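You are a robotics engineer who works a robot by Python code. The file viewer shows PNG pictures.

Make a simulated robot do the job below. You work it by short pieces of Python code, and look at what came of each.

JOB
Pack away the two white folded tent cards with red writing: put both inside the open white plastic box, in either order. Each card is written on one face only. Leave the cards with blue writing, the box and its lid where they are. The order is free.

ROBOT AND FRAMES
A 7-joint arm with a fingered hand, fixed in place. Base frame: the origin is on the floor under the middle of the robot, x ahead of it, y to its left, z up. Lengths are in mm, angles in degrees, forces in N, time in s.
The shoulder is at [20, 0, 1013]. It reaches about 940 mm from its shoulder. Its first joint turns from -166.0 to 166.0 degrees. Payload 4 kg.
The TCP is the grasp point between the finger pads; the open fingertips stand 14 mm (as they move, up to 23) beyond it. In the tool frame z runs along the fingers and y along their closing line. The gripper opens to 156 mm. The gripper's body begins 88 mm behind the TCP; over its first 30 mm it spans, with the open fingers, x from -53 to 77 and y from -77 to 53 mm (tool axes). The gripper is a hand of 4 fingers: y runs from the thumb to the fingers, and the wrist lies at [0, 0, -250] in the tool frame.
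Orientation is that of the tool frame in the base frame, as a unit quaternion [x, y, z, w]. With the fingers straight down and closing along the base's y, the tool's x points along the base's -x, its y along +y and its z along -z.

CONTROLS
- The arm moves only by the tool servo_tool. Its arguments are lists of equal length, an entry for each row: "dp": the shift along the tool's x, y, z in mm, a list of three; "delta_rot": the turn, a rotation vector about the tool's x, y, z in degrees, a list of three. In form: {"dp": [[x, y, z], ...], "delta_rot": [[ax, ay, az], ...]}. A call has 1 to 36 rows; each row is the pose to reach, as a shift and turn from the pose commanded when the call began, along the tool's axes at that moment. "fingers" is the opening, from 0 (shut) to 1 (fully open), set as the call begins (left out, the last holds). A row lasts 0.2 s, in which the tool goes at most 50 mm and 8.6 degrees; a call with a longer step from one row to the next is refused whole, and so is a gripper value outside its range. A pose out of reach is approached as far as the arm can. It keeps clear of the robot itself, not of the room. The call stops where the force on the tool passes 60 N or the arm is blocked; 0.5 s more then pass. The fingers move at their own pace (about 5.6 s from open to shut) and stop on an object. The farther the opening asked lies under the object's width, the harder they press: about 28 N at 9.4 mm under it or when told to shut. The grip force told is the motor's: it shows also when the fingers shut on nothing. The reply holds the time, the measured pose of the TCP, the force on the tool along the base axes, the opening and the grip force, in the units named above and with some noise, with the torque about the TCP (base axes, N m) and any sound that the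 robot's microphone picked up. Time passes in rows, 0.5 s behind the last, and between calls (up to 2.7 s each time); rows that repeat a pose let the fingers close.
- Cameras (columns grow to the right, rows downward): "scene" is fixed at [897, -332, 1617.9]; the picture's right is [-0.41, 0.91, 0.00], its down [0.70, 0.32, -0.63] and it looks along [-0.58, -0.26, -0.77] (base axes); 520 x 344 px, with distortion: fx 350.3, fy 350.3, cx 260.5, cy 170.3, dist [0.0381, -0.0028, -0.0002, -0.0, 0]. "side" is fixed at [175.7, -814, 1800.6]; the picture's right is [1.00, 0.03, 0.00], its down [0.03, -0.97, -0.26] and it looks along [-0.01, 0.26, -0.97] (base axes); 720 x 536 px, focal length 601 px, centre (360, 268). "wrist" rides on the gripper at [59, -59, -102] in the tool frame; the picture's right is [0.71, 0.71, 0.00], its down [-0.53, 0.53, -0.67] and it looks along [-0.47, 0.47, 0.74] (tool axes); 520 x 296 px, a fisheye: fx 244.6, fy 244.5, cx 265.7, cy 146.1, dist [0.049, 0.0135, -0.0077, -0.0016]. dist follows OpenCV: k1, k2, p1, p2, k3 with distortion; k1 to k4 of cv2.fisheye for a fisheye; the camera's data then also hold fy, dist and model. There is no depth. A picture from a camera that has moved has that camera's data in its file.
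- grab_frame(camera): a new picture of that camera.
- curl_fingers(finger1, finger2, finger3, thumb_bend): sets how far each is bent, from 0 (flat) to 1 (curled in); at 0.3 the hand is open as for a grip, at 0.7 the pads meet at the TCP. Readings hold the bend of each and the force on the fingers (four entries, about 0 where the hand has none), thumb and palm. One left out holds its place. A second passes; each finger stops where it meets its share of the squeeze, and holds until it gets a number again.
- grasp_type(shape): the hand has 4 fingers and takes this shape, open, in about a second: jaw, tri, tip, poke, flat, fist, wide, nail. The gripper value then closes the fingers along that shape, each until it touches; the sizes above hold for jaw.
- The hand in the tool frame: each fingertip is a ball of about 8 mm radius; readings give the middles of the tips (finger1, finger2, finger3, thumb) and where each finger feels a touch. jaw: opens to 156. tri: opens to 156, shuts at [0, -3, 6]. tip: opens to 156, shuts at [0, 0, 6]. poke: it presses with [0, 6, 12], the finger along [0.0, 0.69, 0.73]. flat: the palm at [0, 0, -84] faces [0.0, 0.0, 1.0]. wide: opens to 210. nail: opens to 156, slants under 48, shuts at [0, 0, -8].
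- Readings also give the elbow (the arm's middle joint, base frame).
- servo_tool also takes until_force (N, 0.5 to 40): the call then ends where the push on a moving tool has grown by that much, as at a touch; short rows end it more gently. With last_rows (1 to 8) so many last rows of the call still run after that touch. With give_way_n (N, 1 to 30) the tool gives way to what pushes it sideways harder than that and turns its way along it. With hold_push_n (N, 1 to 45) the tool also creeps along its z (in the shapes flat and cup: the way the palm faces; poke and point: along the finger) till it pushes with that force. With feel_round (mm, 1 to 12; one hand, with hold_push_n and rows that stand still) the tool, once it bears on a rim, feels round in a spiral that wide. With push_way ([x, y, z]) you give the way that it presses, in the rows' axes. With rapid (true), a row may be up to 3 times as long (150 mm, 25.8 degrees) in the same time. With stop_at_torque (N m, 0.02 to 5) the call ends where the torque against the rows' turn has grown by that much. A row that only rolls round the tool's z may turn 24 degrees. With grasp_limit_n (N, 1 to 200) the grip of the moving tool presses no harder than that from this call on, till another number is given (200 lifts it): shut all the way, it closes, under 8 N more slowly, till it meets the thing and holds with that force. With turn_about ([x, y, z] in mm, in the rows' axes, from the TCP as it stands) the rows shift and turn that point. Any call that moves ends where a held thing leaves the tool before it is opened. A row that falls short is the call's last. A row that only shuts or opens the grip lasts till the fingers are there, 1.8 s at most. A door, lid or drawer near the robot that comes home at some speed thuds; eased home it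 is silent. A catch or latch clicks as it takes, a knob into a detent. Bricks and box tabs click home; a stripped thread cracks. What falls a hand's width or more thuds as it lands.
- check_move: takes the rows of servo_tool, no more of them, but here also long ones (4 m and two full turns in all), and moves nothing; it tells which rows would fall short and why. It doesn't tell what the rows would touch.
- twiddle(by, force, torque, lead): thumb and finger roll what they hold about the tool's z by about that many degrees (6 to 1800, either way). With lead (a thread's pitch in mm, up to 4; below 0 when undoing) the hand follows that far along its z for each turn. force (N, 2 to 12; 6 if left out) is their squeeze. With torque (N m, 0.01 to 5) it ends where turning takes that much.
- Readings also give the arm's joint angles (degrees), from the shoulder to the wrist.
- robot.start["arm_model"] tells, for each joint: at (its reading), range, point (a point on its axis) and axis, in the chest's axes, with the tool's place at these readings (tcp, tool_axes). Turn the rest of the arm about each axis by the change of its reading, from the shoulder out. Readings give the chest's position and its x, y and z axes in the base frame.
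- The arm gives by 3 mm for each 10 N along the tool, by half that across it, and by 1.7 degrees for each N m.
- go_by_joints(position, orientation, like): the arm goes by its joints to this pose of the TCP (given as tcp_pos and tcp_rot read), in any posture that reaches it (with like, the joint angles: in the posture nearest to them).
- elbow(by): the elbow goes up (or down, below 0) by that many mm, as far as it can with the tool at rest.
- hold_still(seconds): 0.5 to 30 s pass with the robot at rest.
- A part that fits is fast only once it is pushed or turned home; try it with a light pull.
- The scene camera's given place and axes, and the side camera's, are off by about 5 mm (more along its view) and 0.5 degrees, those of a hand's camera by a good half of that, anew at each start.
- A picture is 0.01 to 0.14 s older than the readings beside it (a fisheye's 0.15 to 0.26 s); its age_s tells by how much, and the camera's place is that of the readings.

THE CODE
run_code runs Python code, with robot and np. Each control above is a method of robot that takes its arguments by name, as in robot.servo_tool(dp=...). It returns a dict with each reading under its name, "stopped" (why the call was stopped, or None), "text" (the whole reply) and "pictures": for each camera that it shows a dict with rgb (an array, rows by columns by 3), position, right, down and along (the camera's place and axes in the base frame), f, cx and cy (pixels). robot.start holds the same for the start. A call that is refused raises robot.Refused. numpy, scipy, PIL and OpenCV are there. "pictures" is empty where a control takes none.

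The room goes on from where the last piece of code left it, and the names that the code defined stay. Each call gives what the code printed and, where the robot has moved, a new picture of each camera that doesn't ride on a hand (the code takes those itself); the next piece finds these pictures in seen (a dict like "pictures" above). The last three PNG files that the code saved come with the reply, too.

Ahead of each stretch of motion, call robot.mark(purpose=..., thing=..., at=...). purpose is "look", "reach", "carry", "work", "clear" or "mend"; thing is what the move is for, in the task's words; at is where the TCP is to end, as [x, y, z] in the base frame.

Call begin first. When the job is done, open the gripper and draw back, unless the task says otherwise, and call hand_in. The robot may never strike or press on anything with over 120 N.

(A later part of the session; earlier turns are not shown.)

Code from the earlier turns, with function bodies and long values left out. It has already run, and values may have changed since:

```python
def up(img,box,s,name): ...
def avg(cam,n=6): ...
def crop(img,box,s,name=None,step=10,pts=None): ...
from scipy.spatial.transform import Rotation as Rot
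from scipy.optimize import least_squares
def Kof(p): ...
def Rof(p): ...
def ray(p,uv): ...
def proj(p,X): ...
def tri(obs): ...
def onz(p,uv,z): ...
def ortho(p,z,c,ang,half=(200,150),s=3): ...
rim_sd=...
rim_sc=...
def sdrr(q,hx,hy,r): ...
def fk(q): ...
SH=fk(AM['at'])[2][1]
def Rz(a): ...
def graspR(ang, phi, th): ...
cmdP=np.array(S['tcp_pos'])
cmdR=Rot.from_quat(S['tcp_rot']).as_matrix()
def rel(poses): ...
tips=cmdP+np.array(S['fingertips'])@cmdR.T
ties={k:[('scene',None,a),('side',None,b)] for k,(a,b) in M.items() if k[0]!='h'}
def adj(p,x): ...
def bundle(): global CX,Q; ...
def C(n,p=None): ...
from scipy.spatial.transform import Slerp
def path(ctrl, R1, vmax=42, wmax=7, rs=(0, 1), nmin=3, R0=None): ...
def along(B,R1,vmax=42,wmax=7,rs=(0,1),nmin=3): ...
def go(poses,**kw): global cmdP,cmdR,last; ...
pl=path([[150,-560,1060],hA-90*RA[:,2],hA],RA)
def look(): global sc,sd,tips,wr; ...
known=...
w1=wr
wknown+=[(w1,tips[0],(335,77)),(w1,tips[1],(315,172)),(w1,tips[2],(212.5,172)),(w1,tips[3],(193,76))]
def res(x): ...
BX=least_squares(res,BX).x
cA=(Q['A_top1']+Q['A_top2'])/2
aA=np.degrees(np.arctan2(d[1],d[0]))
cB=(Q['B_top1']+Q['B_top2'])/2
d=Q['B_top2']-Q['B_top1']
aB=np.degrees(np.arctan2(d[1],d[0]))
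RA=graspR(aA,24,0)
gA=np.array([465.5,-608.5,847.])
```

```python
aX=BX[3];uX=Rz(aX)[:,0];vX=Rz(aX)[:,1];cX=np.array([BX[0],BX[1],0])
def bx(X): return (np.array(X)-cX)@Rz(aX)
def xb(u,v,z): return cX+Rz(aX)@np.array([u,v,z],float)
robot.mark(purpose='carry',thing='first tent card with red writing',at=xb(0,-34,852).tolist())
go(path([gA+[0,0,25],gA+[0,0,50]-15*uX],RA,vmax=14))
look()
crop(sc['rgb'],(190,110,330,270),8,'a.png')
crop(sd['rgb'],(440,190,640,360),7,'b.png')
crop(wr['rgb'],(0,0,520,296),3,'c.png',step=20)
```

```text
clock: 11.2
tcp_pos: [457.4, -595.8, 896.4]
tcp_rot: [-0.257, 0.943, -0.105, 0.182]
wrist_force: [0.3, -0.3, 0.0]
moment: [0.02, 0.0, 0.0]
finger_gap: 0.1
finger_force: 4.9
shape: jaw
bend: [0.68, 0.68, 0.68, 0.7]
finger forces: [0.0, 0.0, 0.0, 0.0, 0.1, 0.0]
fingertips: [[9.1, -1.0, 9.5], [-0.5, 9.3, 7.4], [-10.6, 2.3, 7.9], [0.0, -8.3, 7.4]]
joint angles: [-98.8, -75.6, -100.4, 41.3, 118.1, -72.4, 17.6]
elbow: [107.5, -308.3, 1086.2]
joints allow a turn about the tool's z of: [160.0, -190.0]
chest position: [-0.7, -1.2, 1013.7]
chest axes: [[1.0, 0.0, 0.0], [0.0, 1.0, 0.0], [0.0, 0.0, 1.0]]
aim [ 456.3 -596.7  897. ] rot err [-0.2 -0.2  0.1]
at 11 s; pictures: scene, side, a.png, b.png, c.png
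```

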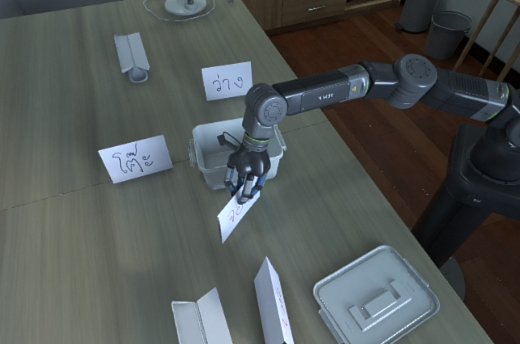

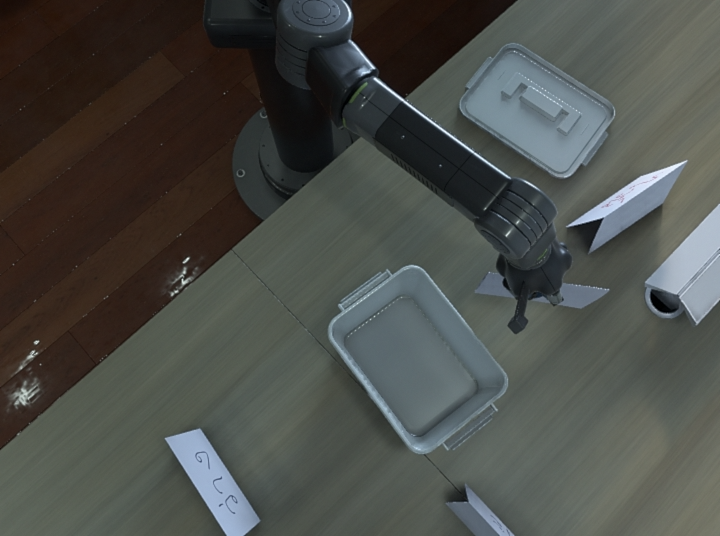

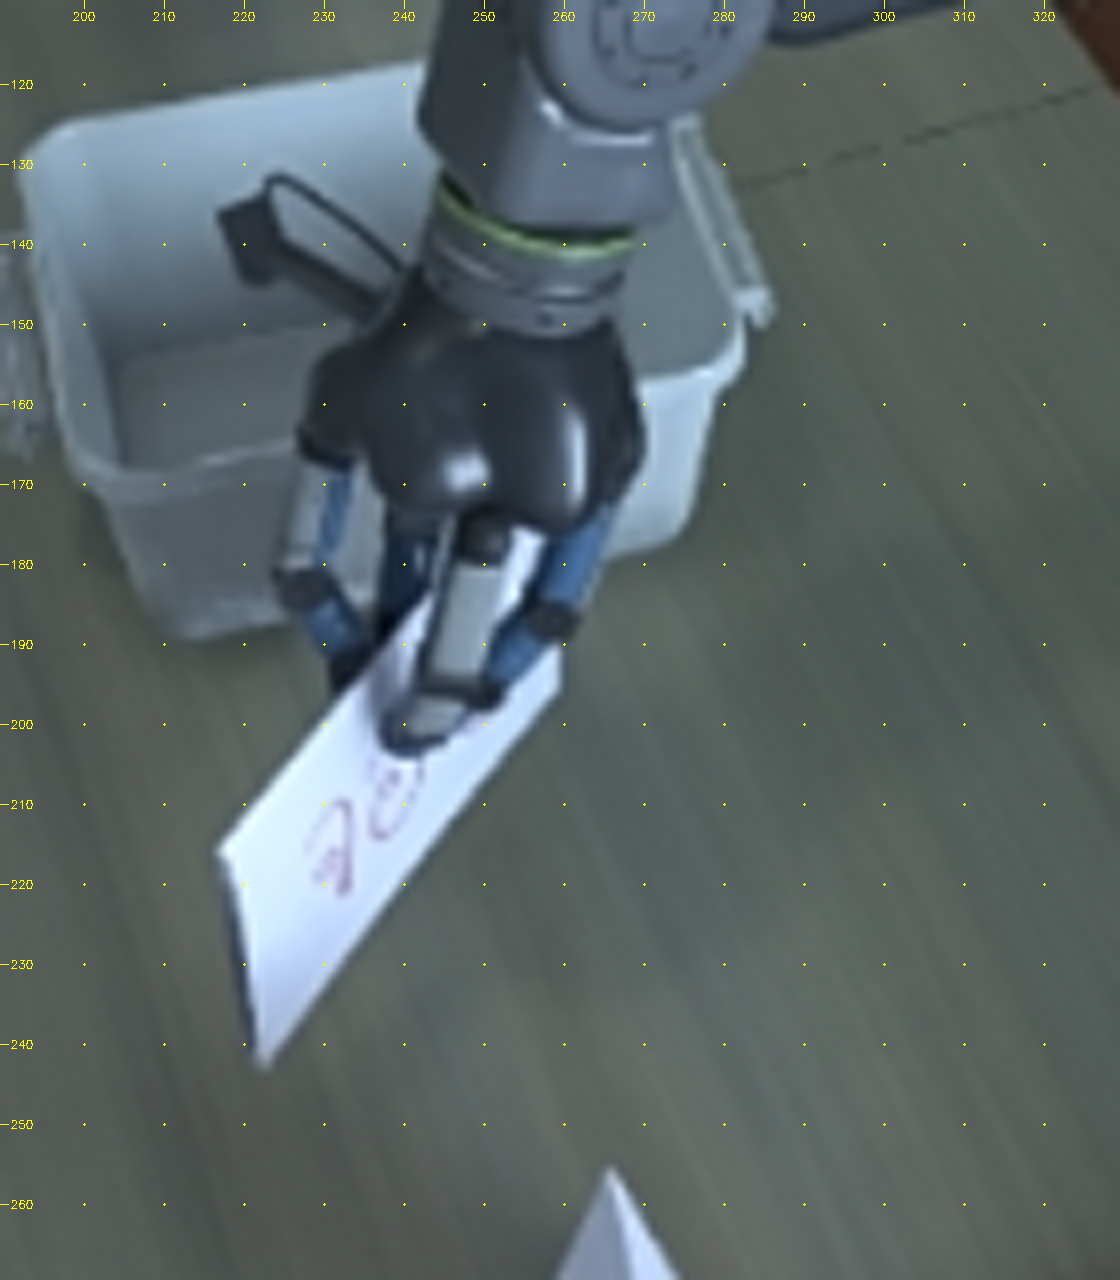

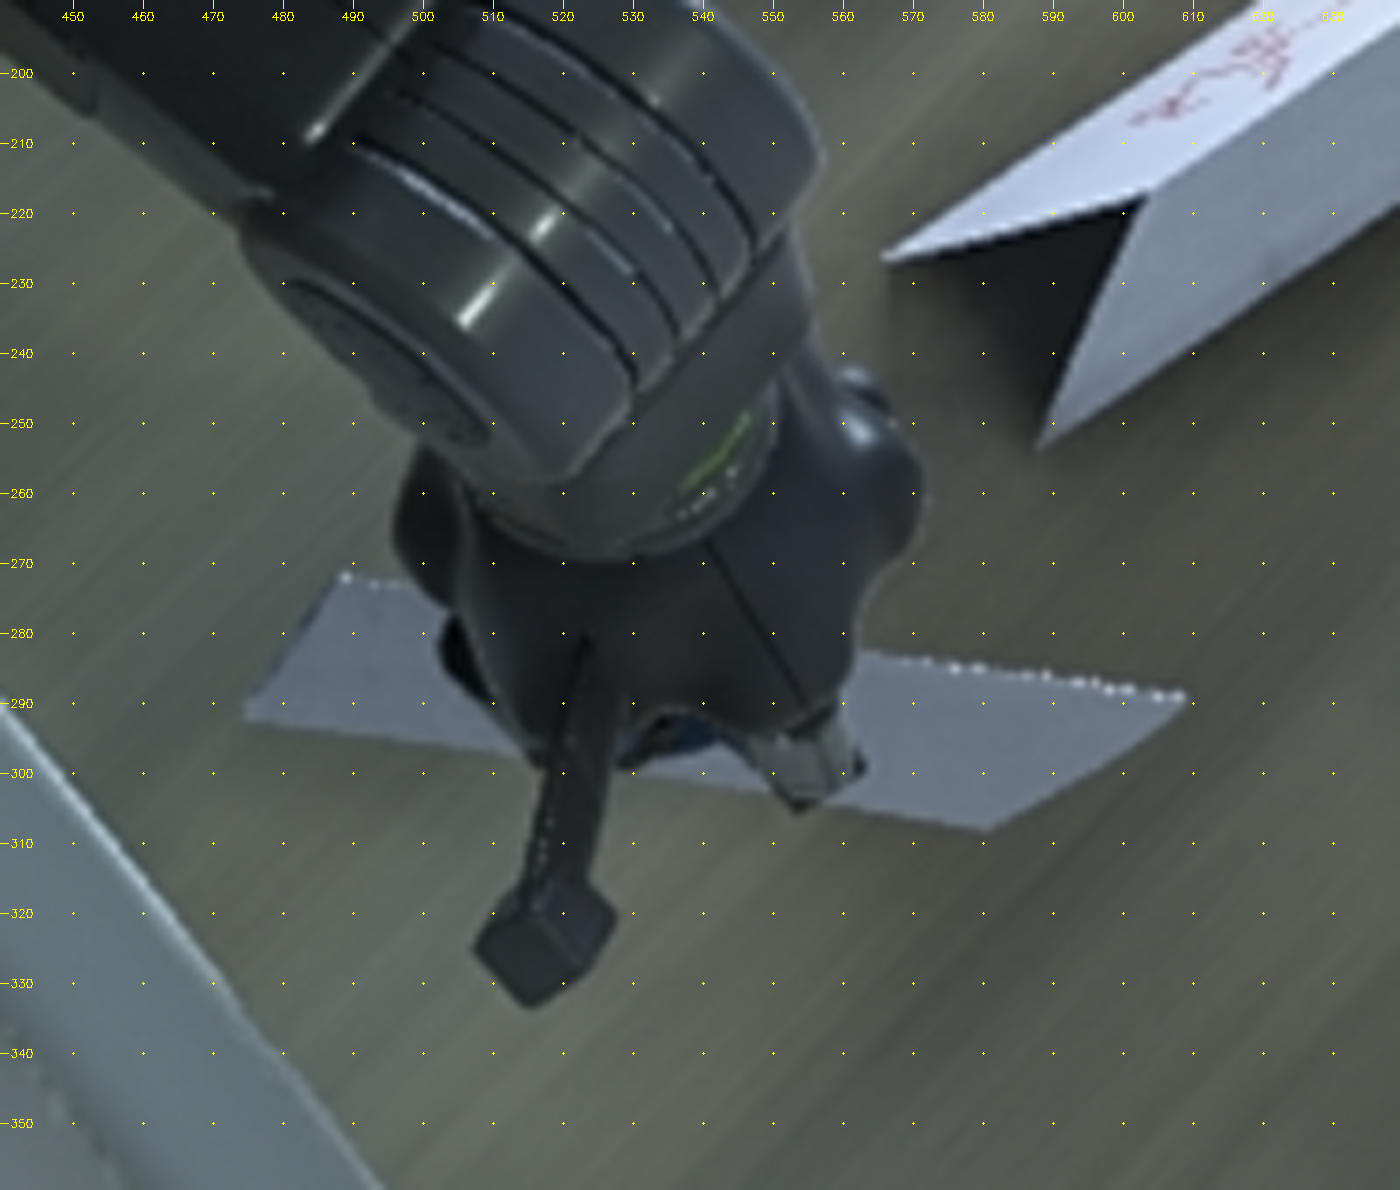

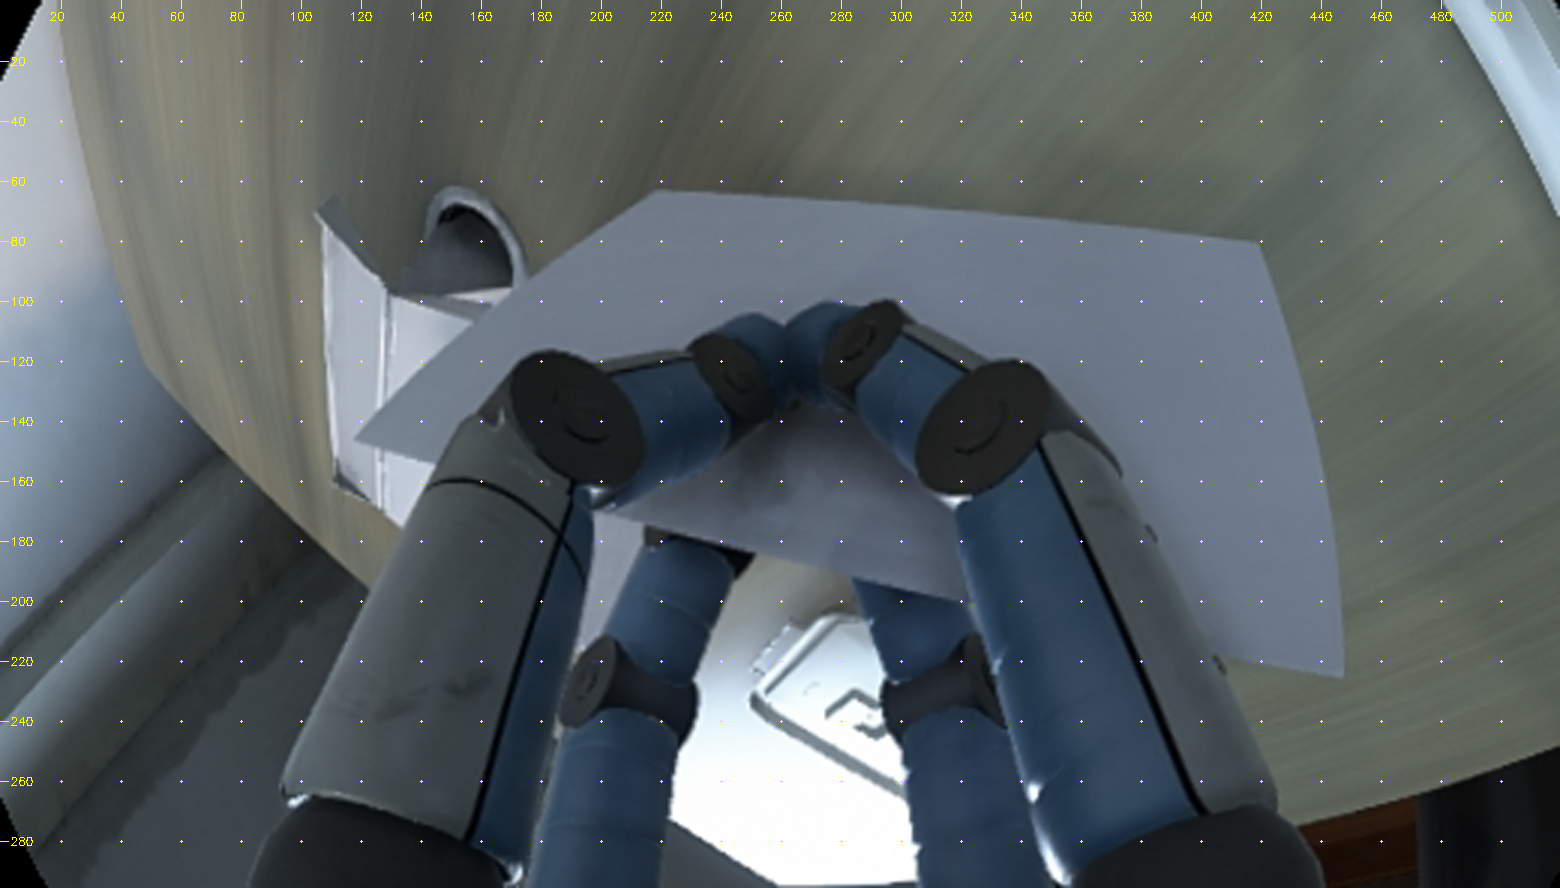

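```python
def tcp(): return np.array(last['tcp_pos']),Rot.from_quat(last['tcp_rot']).as_matrix()
W=C('wrist',wr);Sc=C('scene');Sd=C('side')
H={'t1':[(Sd,(488,271.5)),(W,(447.5,225.5))],'t2':[(Sd,(609.5,289)),(W,(117.5,145.7)),(Sc,(216.7,215.7))],
'b1':[(Sd,(474,291.5)),(W,(419,80)),(Sc,(259.8,196.5))],'b2':[(Sd,(581,308.2)),(W,(218,63)),(Sc,(222,243))]}
p,R=tcp();cardT={}
for k,o in H.items():
    X,e=tri(o);cardT[k]=R.T@(X-p);print(k,X,e,cardT[k])
def cardframe(c):
    u=(c['t2']-c['t1'])+(c['b2']-c['b1']);u/=np.linalg.norm(u)
    w=(c['t1']-c['b1'])+(c['t2']-c['b2']);w-=u*(w@u);w/=np.linalg.norm(w)
    return (c['b1']+c['b2'])/2,np.c_[u,np.cross(w,u),w]
bT,FT=cardframe(cardT);print(Rot.from_matrix(R@FT).as_euler('ZYX',degrees=True),FT.T@-bT)
def onplane(cam,uv,n):
    o,d=ray(cam,uv);n=R@np.array(n);X=o+d*((p-o)@n)/(d@n);return R.T@(X-p)
print('thumb pip',onplane(Sc,(227,183),[1,0,0]),onplane(W,(191,139),[1,0,0]),'f2 pip',onplane(Sc,(258.5,187),[1,0,0]),onplane(W,(313,230),[1,0,0]),'thumb base',onplane(Sc,(231,165),[1,0,0]))
print(R.T@(tri([(Sc,(227,183)),(Sd,(555,298))])[0]-p))
```

```text
t1 [ 366.7 -584.2  925.4] [0.0, 0.0] [ 58.3  41.9 -63.7]
t2 [ 545.2 -608.4  929.1] [0.7, 0.4, 0.7] [-73.3 -59.4   6.4]
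b1 [ 369.8 -583.7  790. ] [1.5, 0.7, 1.7] [94.7 80.4 60.9]
b2 [ 548.1 -610.3  799.9] [1.6, 1.0, 2.4] [-37.2 -24.7 125.6]
[-8.1 -2.1 -0.1] [  2.1   0.8 101.4]
thumb pip [  0.  -39.9 -36.6] [ -0.  -37.8 -30.9] f2 pip [ -0.   39.6 -36.4] [  0.   35.7 -40.5] thumb base [  0.  -41.  -88.6]
[  1.5 -39.3 -35.6]
at 11 s; pictures: none, as the robot has not moved
```

```python
from scipy.special import comb
def bez(pts,n=400):
    pts=np.array(pts,float);m=len(pts)-1;t=np.linspace(0,1,n)
    return sum(comb(m,i)*(t**i*(1-t)**(m-i))[:,None]*pts[i] for i in range(m+1))
def Rx(a): return Rot.from_euler('x',a,degrees=True).as_matrix()
def handpts(rt=9):
    rk=40+(rt-9)*.7;o=[]
    for d in [(1,0),(0,1),(-1,0),(0,-1)]:
        for a,b,r in [((41,-88),(rk,-38),13),((rk,-38),(rt,7),10)]:
            for q in np.linspace(a,b,6):o.append([d[0]*q[0],d[1]*q[0],q[1],r])
    o+=[[62,-62,-106,20],[0,0,-125,58]]
    return np.array(o)
def boxclear(X,r=0):
    q=bx(X);ins=np.clip((873-q[:,2])/120,0,1)*13+3
    d=sdrr(q[:,:2],BX[4],BX[5],BX[6])+ins
    return (np.hypot(d,np.maximum(q[:,2]-871,0))-3-r).min()
def multi(B,keyS,keyR,vmax=32,wmax=6):
    L=np.r_[0,np.cumsum(np.linalg.norm(np.diff(B,axis=0),axis=1))];sl=Slerp(keyS,Rot.from_matrix(keyR))
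    for N in range(4,37):
        v=np.minimum(1,np.minimum(np.arange(1,N+1)/3,np.arange(N,0,-1)/5));s=np.clip(np.cumsum(v)/v.sum(),0,1)
        ps=np.c_[[np.interp(s*L[-1],L,B[:,j]) for j in range(3)]].T;Rs=sl(s).as_matrix()
        dv=np.linalg.norm(np.diff(np.vstack([B[0],ps]),axis=0),axis=1).max()
        Ra=Rot.from_matrix(np.r_[[keyR[0]],Rs]);dw=np.degrees((Ra[:-1].inv()*Ra[1:]).magnitude()).max()
        if dv<=vmax and dw<=wmax:break
    return list(zip(ps,Rs))
def report(pl,card=None,rt=9):
    hp=handpts(rt)
    for p,R in pl:
        s=f"{bx(p)} wrist {np.linalg.norm(p-250*R[:,2]-SH):.0f} hand {boxclear(p+hp[:,:3]@R.T,hp[:,3]):.0f}"
        if card is not None:
            E=np.vstack([np.linspace(card[a],card[b],25) for a,b in [('t1','b1'),('b1','b2'),('b2','t2')]]);X=p+E@R.T
            s+=f" card {boxclear(X):.0f} low {X[:,2].min():.0f}"
        print(s)
Rup=Rz(aX)@FT.T;Rp=Rz(aX)@Rx(17)@FT.T
pA=xb(0,10,753)-Rp@bT
q0=bx(cmdP);print(q0,bx(pA))
mid=xb(-8,95,1012)
B=np.vstack([bez([cmdP,xb(q0[0]-22,q0[1],985),xb(-6,165,1012),mid]),bez([mid,xb(-10,15,1012),xb(-4,-3,990),xb(0,-10,920),pA])[1:]])
pl=multi(B,[0,.55,.68,1],[cmdR,Rup,Rup,Rp])
report(pl,cardT);report(pl[-1:],rt=24)
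print(robot.check_move(**rel(pl))['text'])
```

```text
[ 32.5 218.2 897. ] [  2.1 -18.9 850.2]
[ 30.  218.  906.9] wrist 670 hand 84 card 63 low 801
[ 24.7 215.9 926.4] wrist 665 hand 96 card 66 low 821
[ 16.4 207.7 954.6] wrist 660 hand 114 card 66 low 849
[  8.  191.8 979.1] wrist 657 hand 124 card 58 low 874
[  0.7 168.3 997. ] wrist 655 hand 124 card 47 low 893
[  -4.4  140.1 1007.3] wrist 656 hand 121 card 38 low 903
[  -7.3  110.  1011.6] wrist 659 hand 119 card 34 low 908
[  -8.3   79.5 1011.6] wrist 664 hand 119 card 38 low 908
[  -8.1   49.3 1007.5] wrist 669 hand 119 card 36 low 904
[ -6.7  22.2 994.1] wrist 674 hand 117 card 26 low 891
[ -4.3   4.4 969.6] wrist 677 hand 107 card 20 low 867
[ -2.1  -5.1 940.7] wrist 681 hand 88 card 19 low 838
[ -0.3 -10.8 910.8] wrist 684 hand 64 card 17 low 809
[  0.8 -14.3 886.6] wrist 687 hand 43 card 16 low 786
[  1.5 -16.6 868.4] wrist 690 hand 32 card 15 low 769
[  1.9 -18.1 856.3] wrist 692 hand 22 card 14 low 757
[  2.1 -18.9 850.2] wrist 693 hand 18 card 14 low 752
[  2.1 -18.9 850.2] wrist 693 hand 10
every row is in reach
fingertips at the last pose, as now bent (base frame): [[246.0, -718.0, 838.0], [257.0, -711.0, 843.0], [263.0, -720.0, 847.0], [251.0, -727.0, 843.0]]
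at 11 s; pictures: scene, side
```

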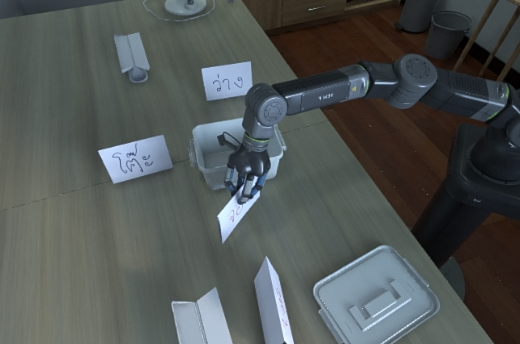

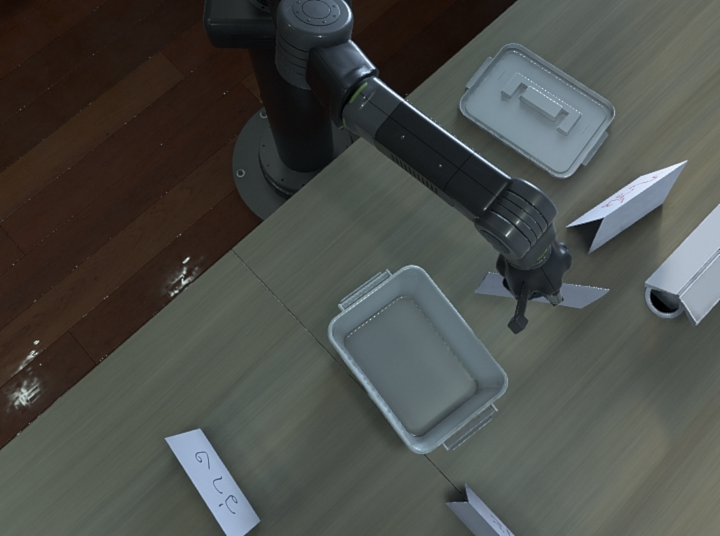

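```python
def Ry(a): return Rot.from_euler('y',a,degrees=True).as_matrix()
Rup=Rz(aX)@Ry(-1.5)@FT.T;Rp=Rz(aX)@Rx(15)@Ry(-1.5)@FT.T
pA=xb(-2,10,754)-Rp@bT
B=np.vstack([bez([cmdP,xb(q0[0]-22,q0[1],985),xb(-6,165,1012),mid]),bez([mid,xb(-10,15,1012),xb(-6,-3,990),xb(-3,-10,920),pA])[1:]])
pl=multi(B,[0,.55,.68,1],[cmdR,Rup,Rup,Rp],vmax=27)
report(pl[-5:],cardT);report(pl[-1:],rt=24)
robot.mark(purpose='carry',thing='first tent card with red writing',at=pA.tolist())
go(pl)
look();p,R=tcp();cw=[p+R@c for c in cardT.values()]
crop(sc['rgb'],(170,70,310,210),8,'a.png',pts=proj(C('scene'),cw))
crop(sd['rgb'],(310,250,530,470),6,'b.png',pts=proj(C('side'),cw))
crop(wr['rgb'],(0,0,520,296),3,'c.png',step=20,pts=proj(C('wrist',wr),cw))
```

```text
[ -3.4 -10.4 905.1] wrist 673 hand 60 card 16 low 801
[ -3.  -12.7 884. ] wrist 675 hand 43 card 14 low 781
[ -2.7 -14.2 868.1] wrist 677 hand 34 card 13 low 765
[ -2.6 -15.1 857.5] wrist 678 hand 27 card 12 low 755
[ -2.5 -15.5 852.2] wrist 679 hand 23 card 12 low 750
[ -2.5 -15.5 852.2] wrist 679 hand 17
clock: 15.8
tcp_pos: [250.1, -710.4, 850.7]
tcp_rot: [0.139, 0.963, -0.07, 0.218]
wrist_force: [-0.1, -0.3, 0.3]
moment: [0.0, -0.01, 0.02]
finger_gap: 0.1
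finger_force: 4.4
shape: jaw
bend: [0.68, 0.68, 0.68, 0.7]
finger forces: [0.0, 0.1, 0.0, 0.0, 0.0, 0.1]
fingertips: [[9.1, -1.0, 9.5], [-0.5, 9.3, 7.4], [-10.6, 2.3, 7.9], [0.0, -8.3, 7.4]]
joint angles: [-81.7, -80.5, -100.9, 37.3, 120.4, -69.7, 42.0]
elbow: [9.5, -324.8, 1059.2]
joints allow a turn about the tool's z of: [130.0, -210.0]
chest position: [-0.7, -1.2, 1013.7]
chest axes: [[1.0, 0.0, 0.0], [0.0, 1.0, 0.0], [0.0, 0.0, 1.0]]
aim [ 250.4 -712.7  852.2] rot err [-0.1 -0.2  0.2]
at 16 s; pictures: scene, side, a.png, b.png, c.png
```

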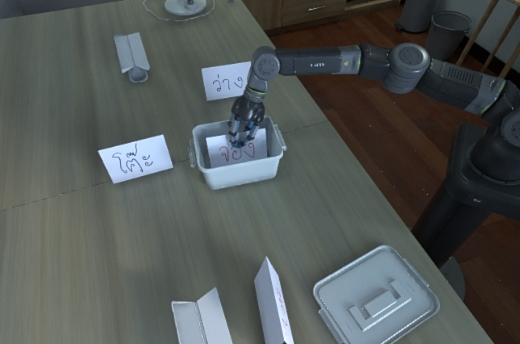

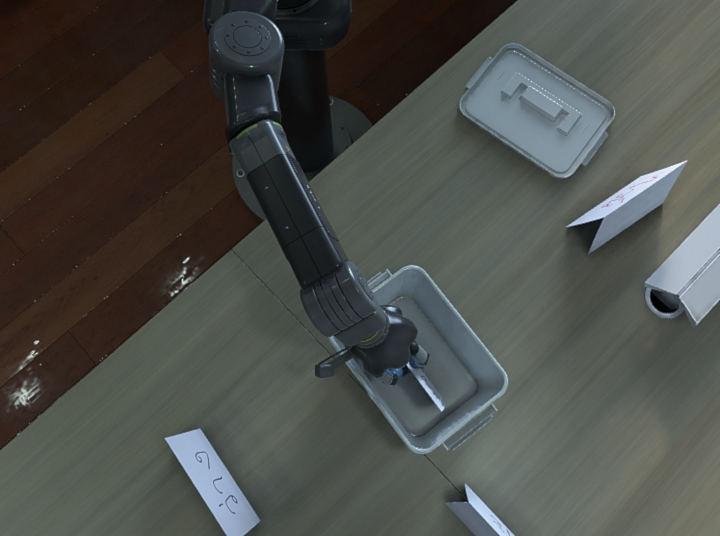

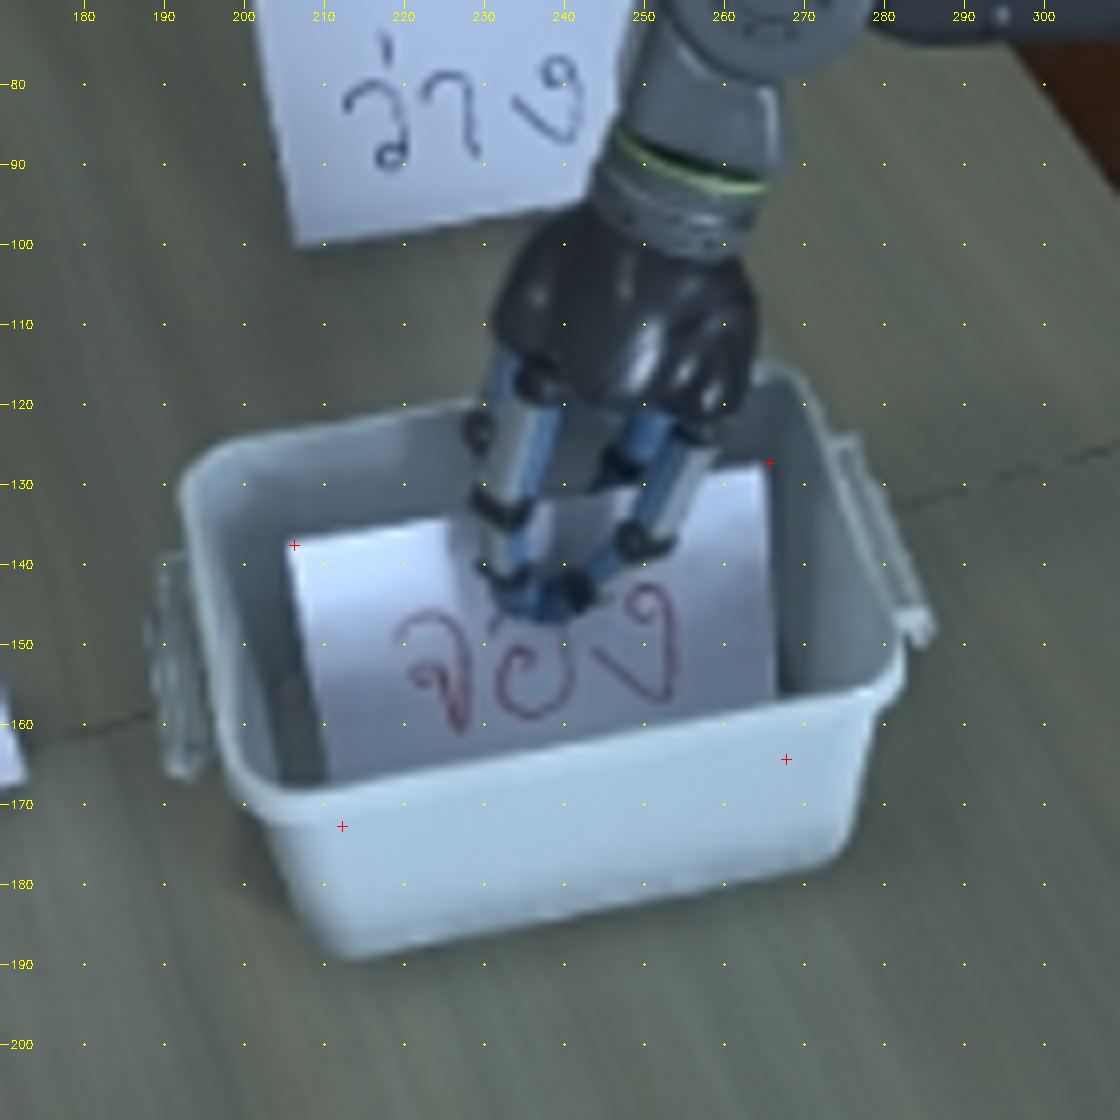

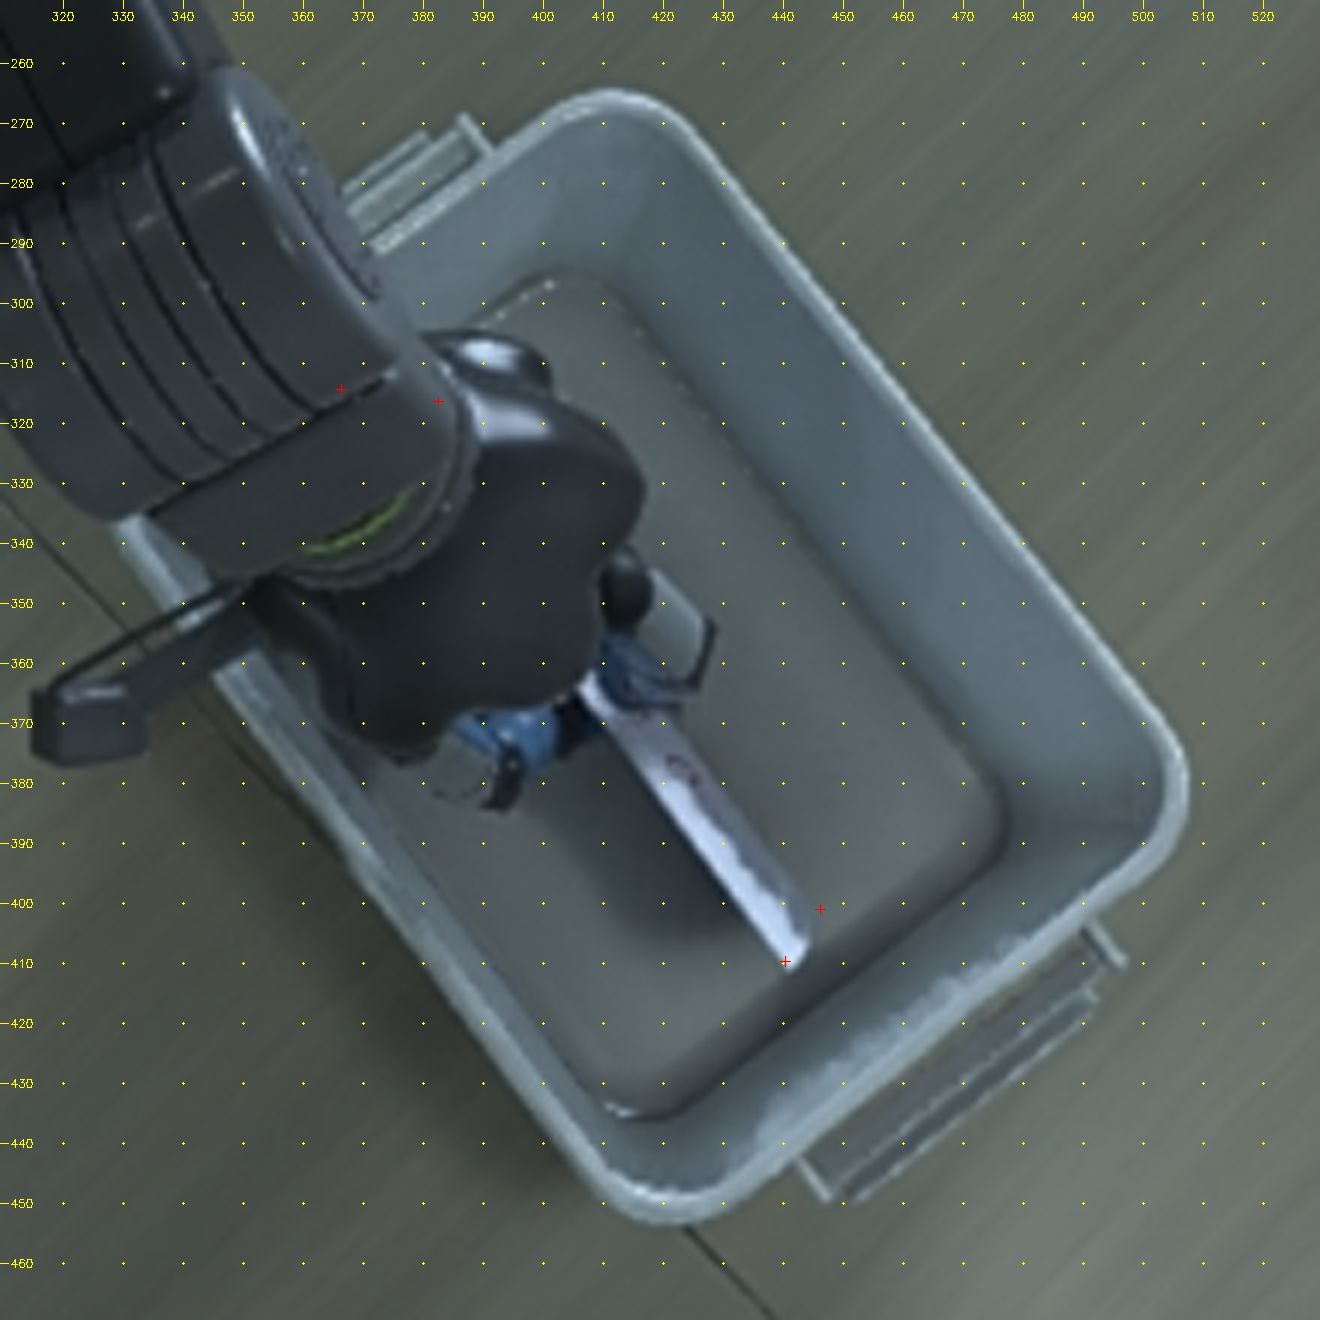

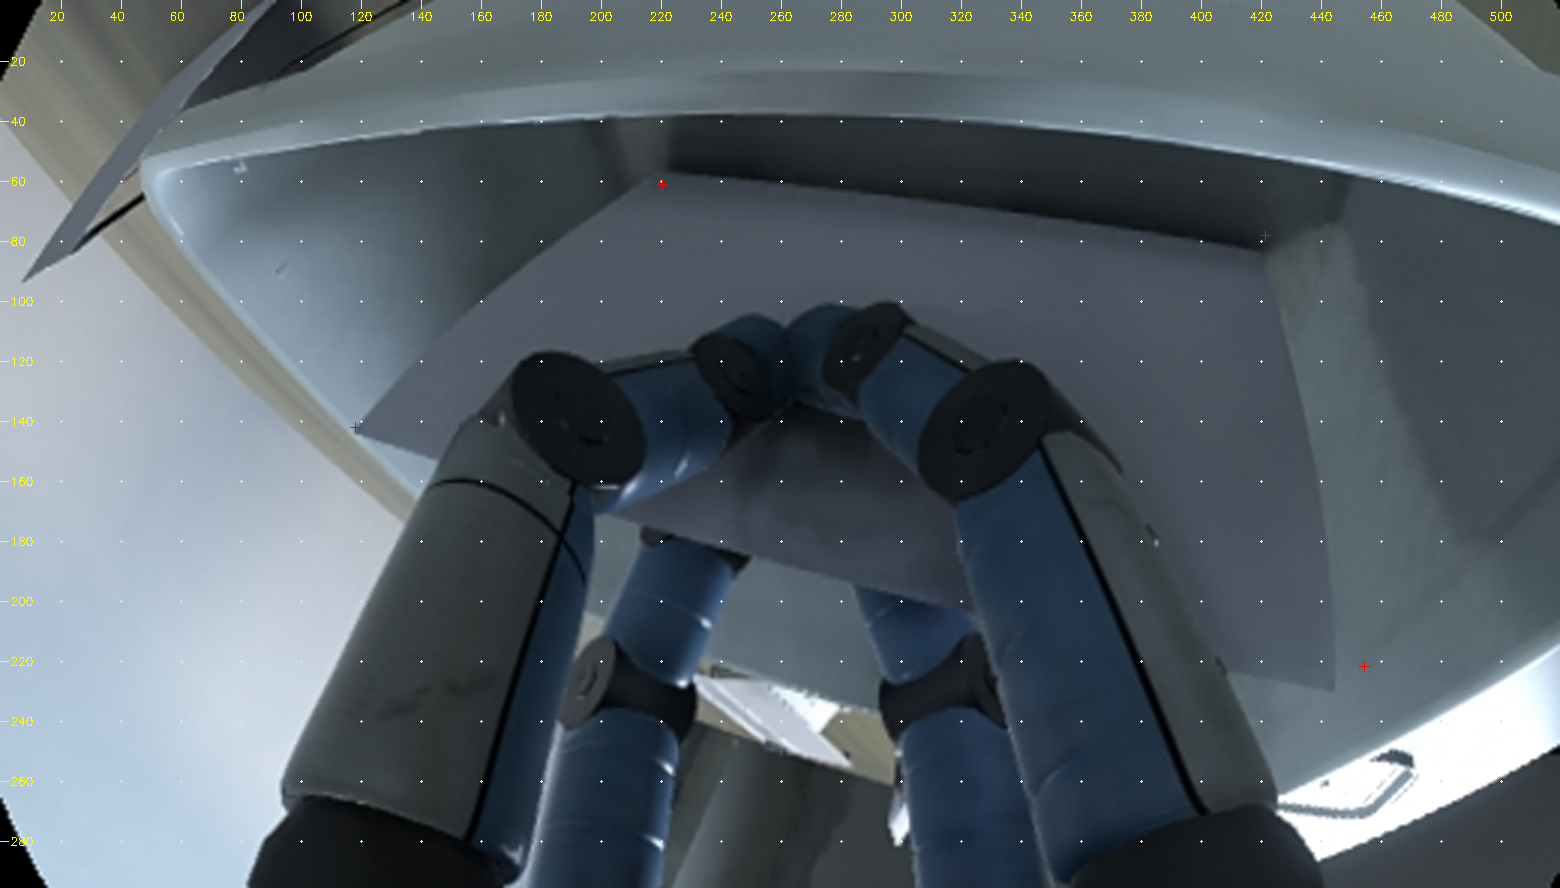

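```python
upA=pA+Rz(aX)@np.array([-25,-12,85.])
robot.mark(purpose='clear',thing='first tent card with red writing',at=upA.tolist())
go([(cmdP,cmdR)],fingers=0.22)
look()
crop(sc['rgb'],(170,70,310,210),8,'a.png')
crop(sd['rgb'],(310,250,530,470),6,'b.png')
crop(wr['rgb'],(0,0,520,296),3,'c.png',step=20)
```

```text
clock: 16.9
tcp_pos: [250.0, -710.3, 850.8]
tcp_rot: [0.14, 0.963, -0.07, 0.218]
wrist_force: [0.3, -0.4, -0.3]
mean force: [0.0, -0.38, -0.05]
moment: [0.0, 0.02, 0.0]
finger_gap: 35.4
finger_force: 0.0
shape: jaw
bend: [0.61, 0.61, 0.61, 0.61]
finger forces: [0.0, 0.0, 0.1, 0.0, 0.0, 0.0]
fingertips: [[25.1, -0.6, 5.8], [-0.2, 24.9, 6.6], [-25.5, 0.2, 5.7], [-0.7, -24.9, 6.3]]
joint angles: [-81.7, -80.6, -100.9, 37.3, 120.4, -69.7, 41.9]
elbow: [9.5, -324.8, 1059.2]
joints allow a turn about the tool's z of: [130.0, -210.0]
chest position: [-0.7, -1.2, 1013.7]
chest axes: [[1.0, 0.0, 0.0], [0.0, 1.0, 0.0], [0.0, 0.0, 1.0]]
aim [ 250.4 -712.7  852.2] rot err [-0.1 -0.2  0.1]
at 18 s; pictures: scene, side, a.png, b.png, c.png
```

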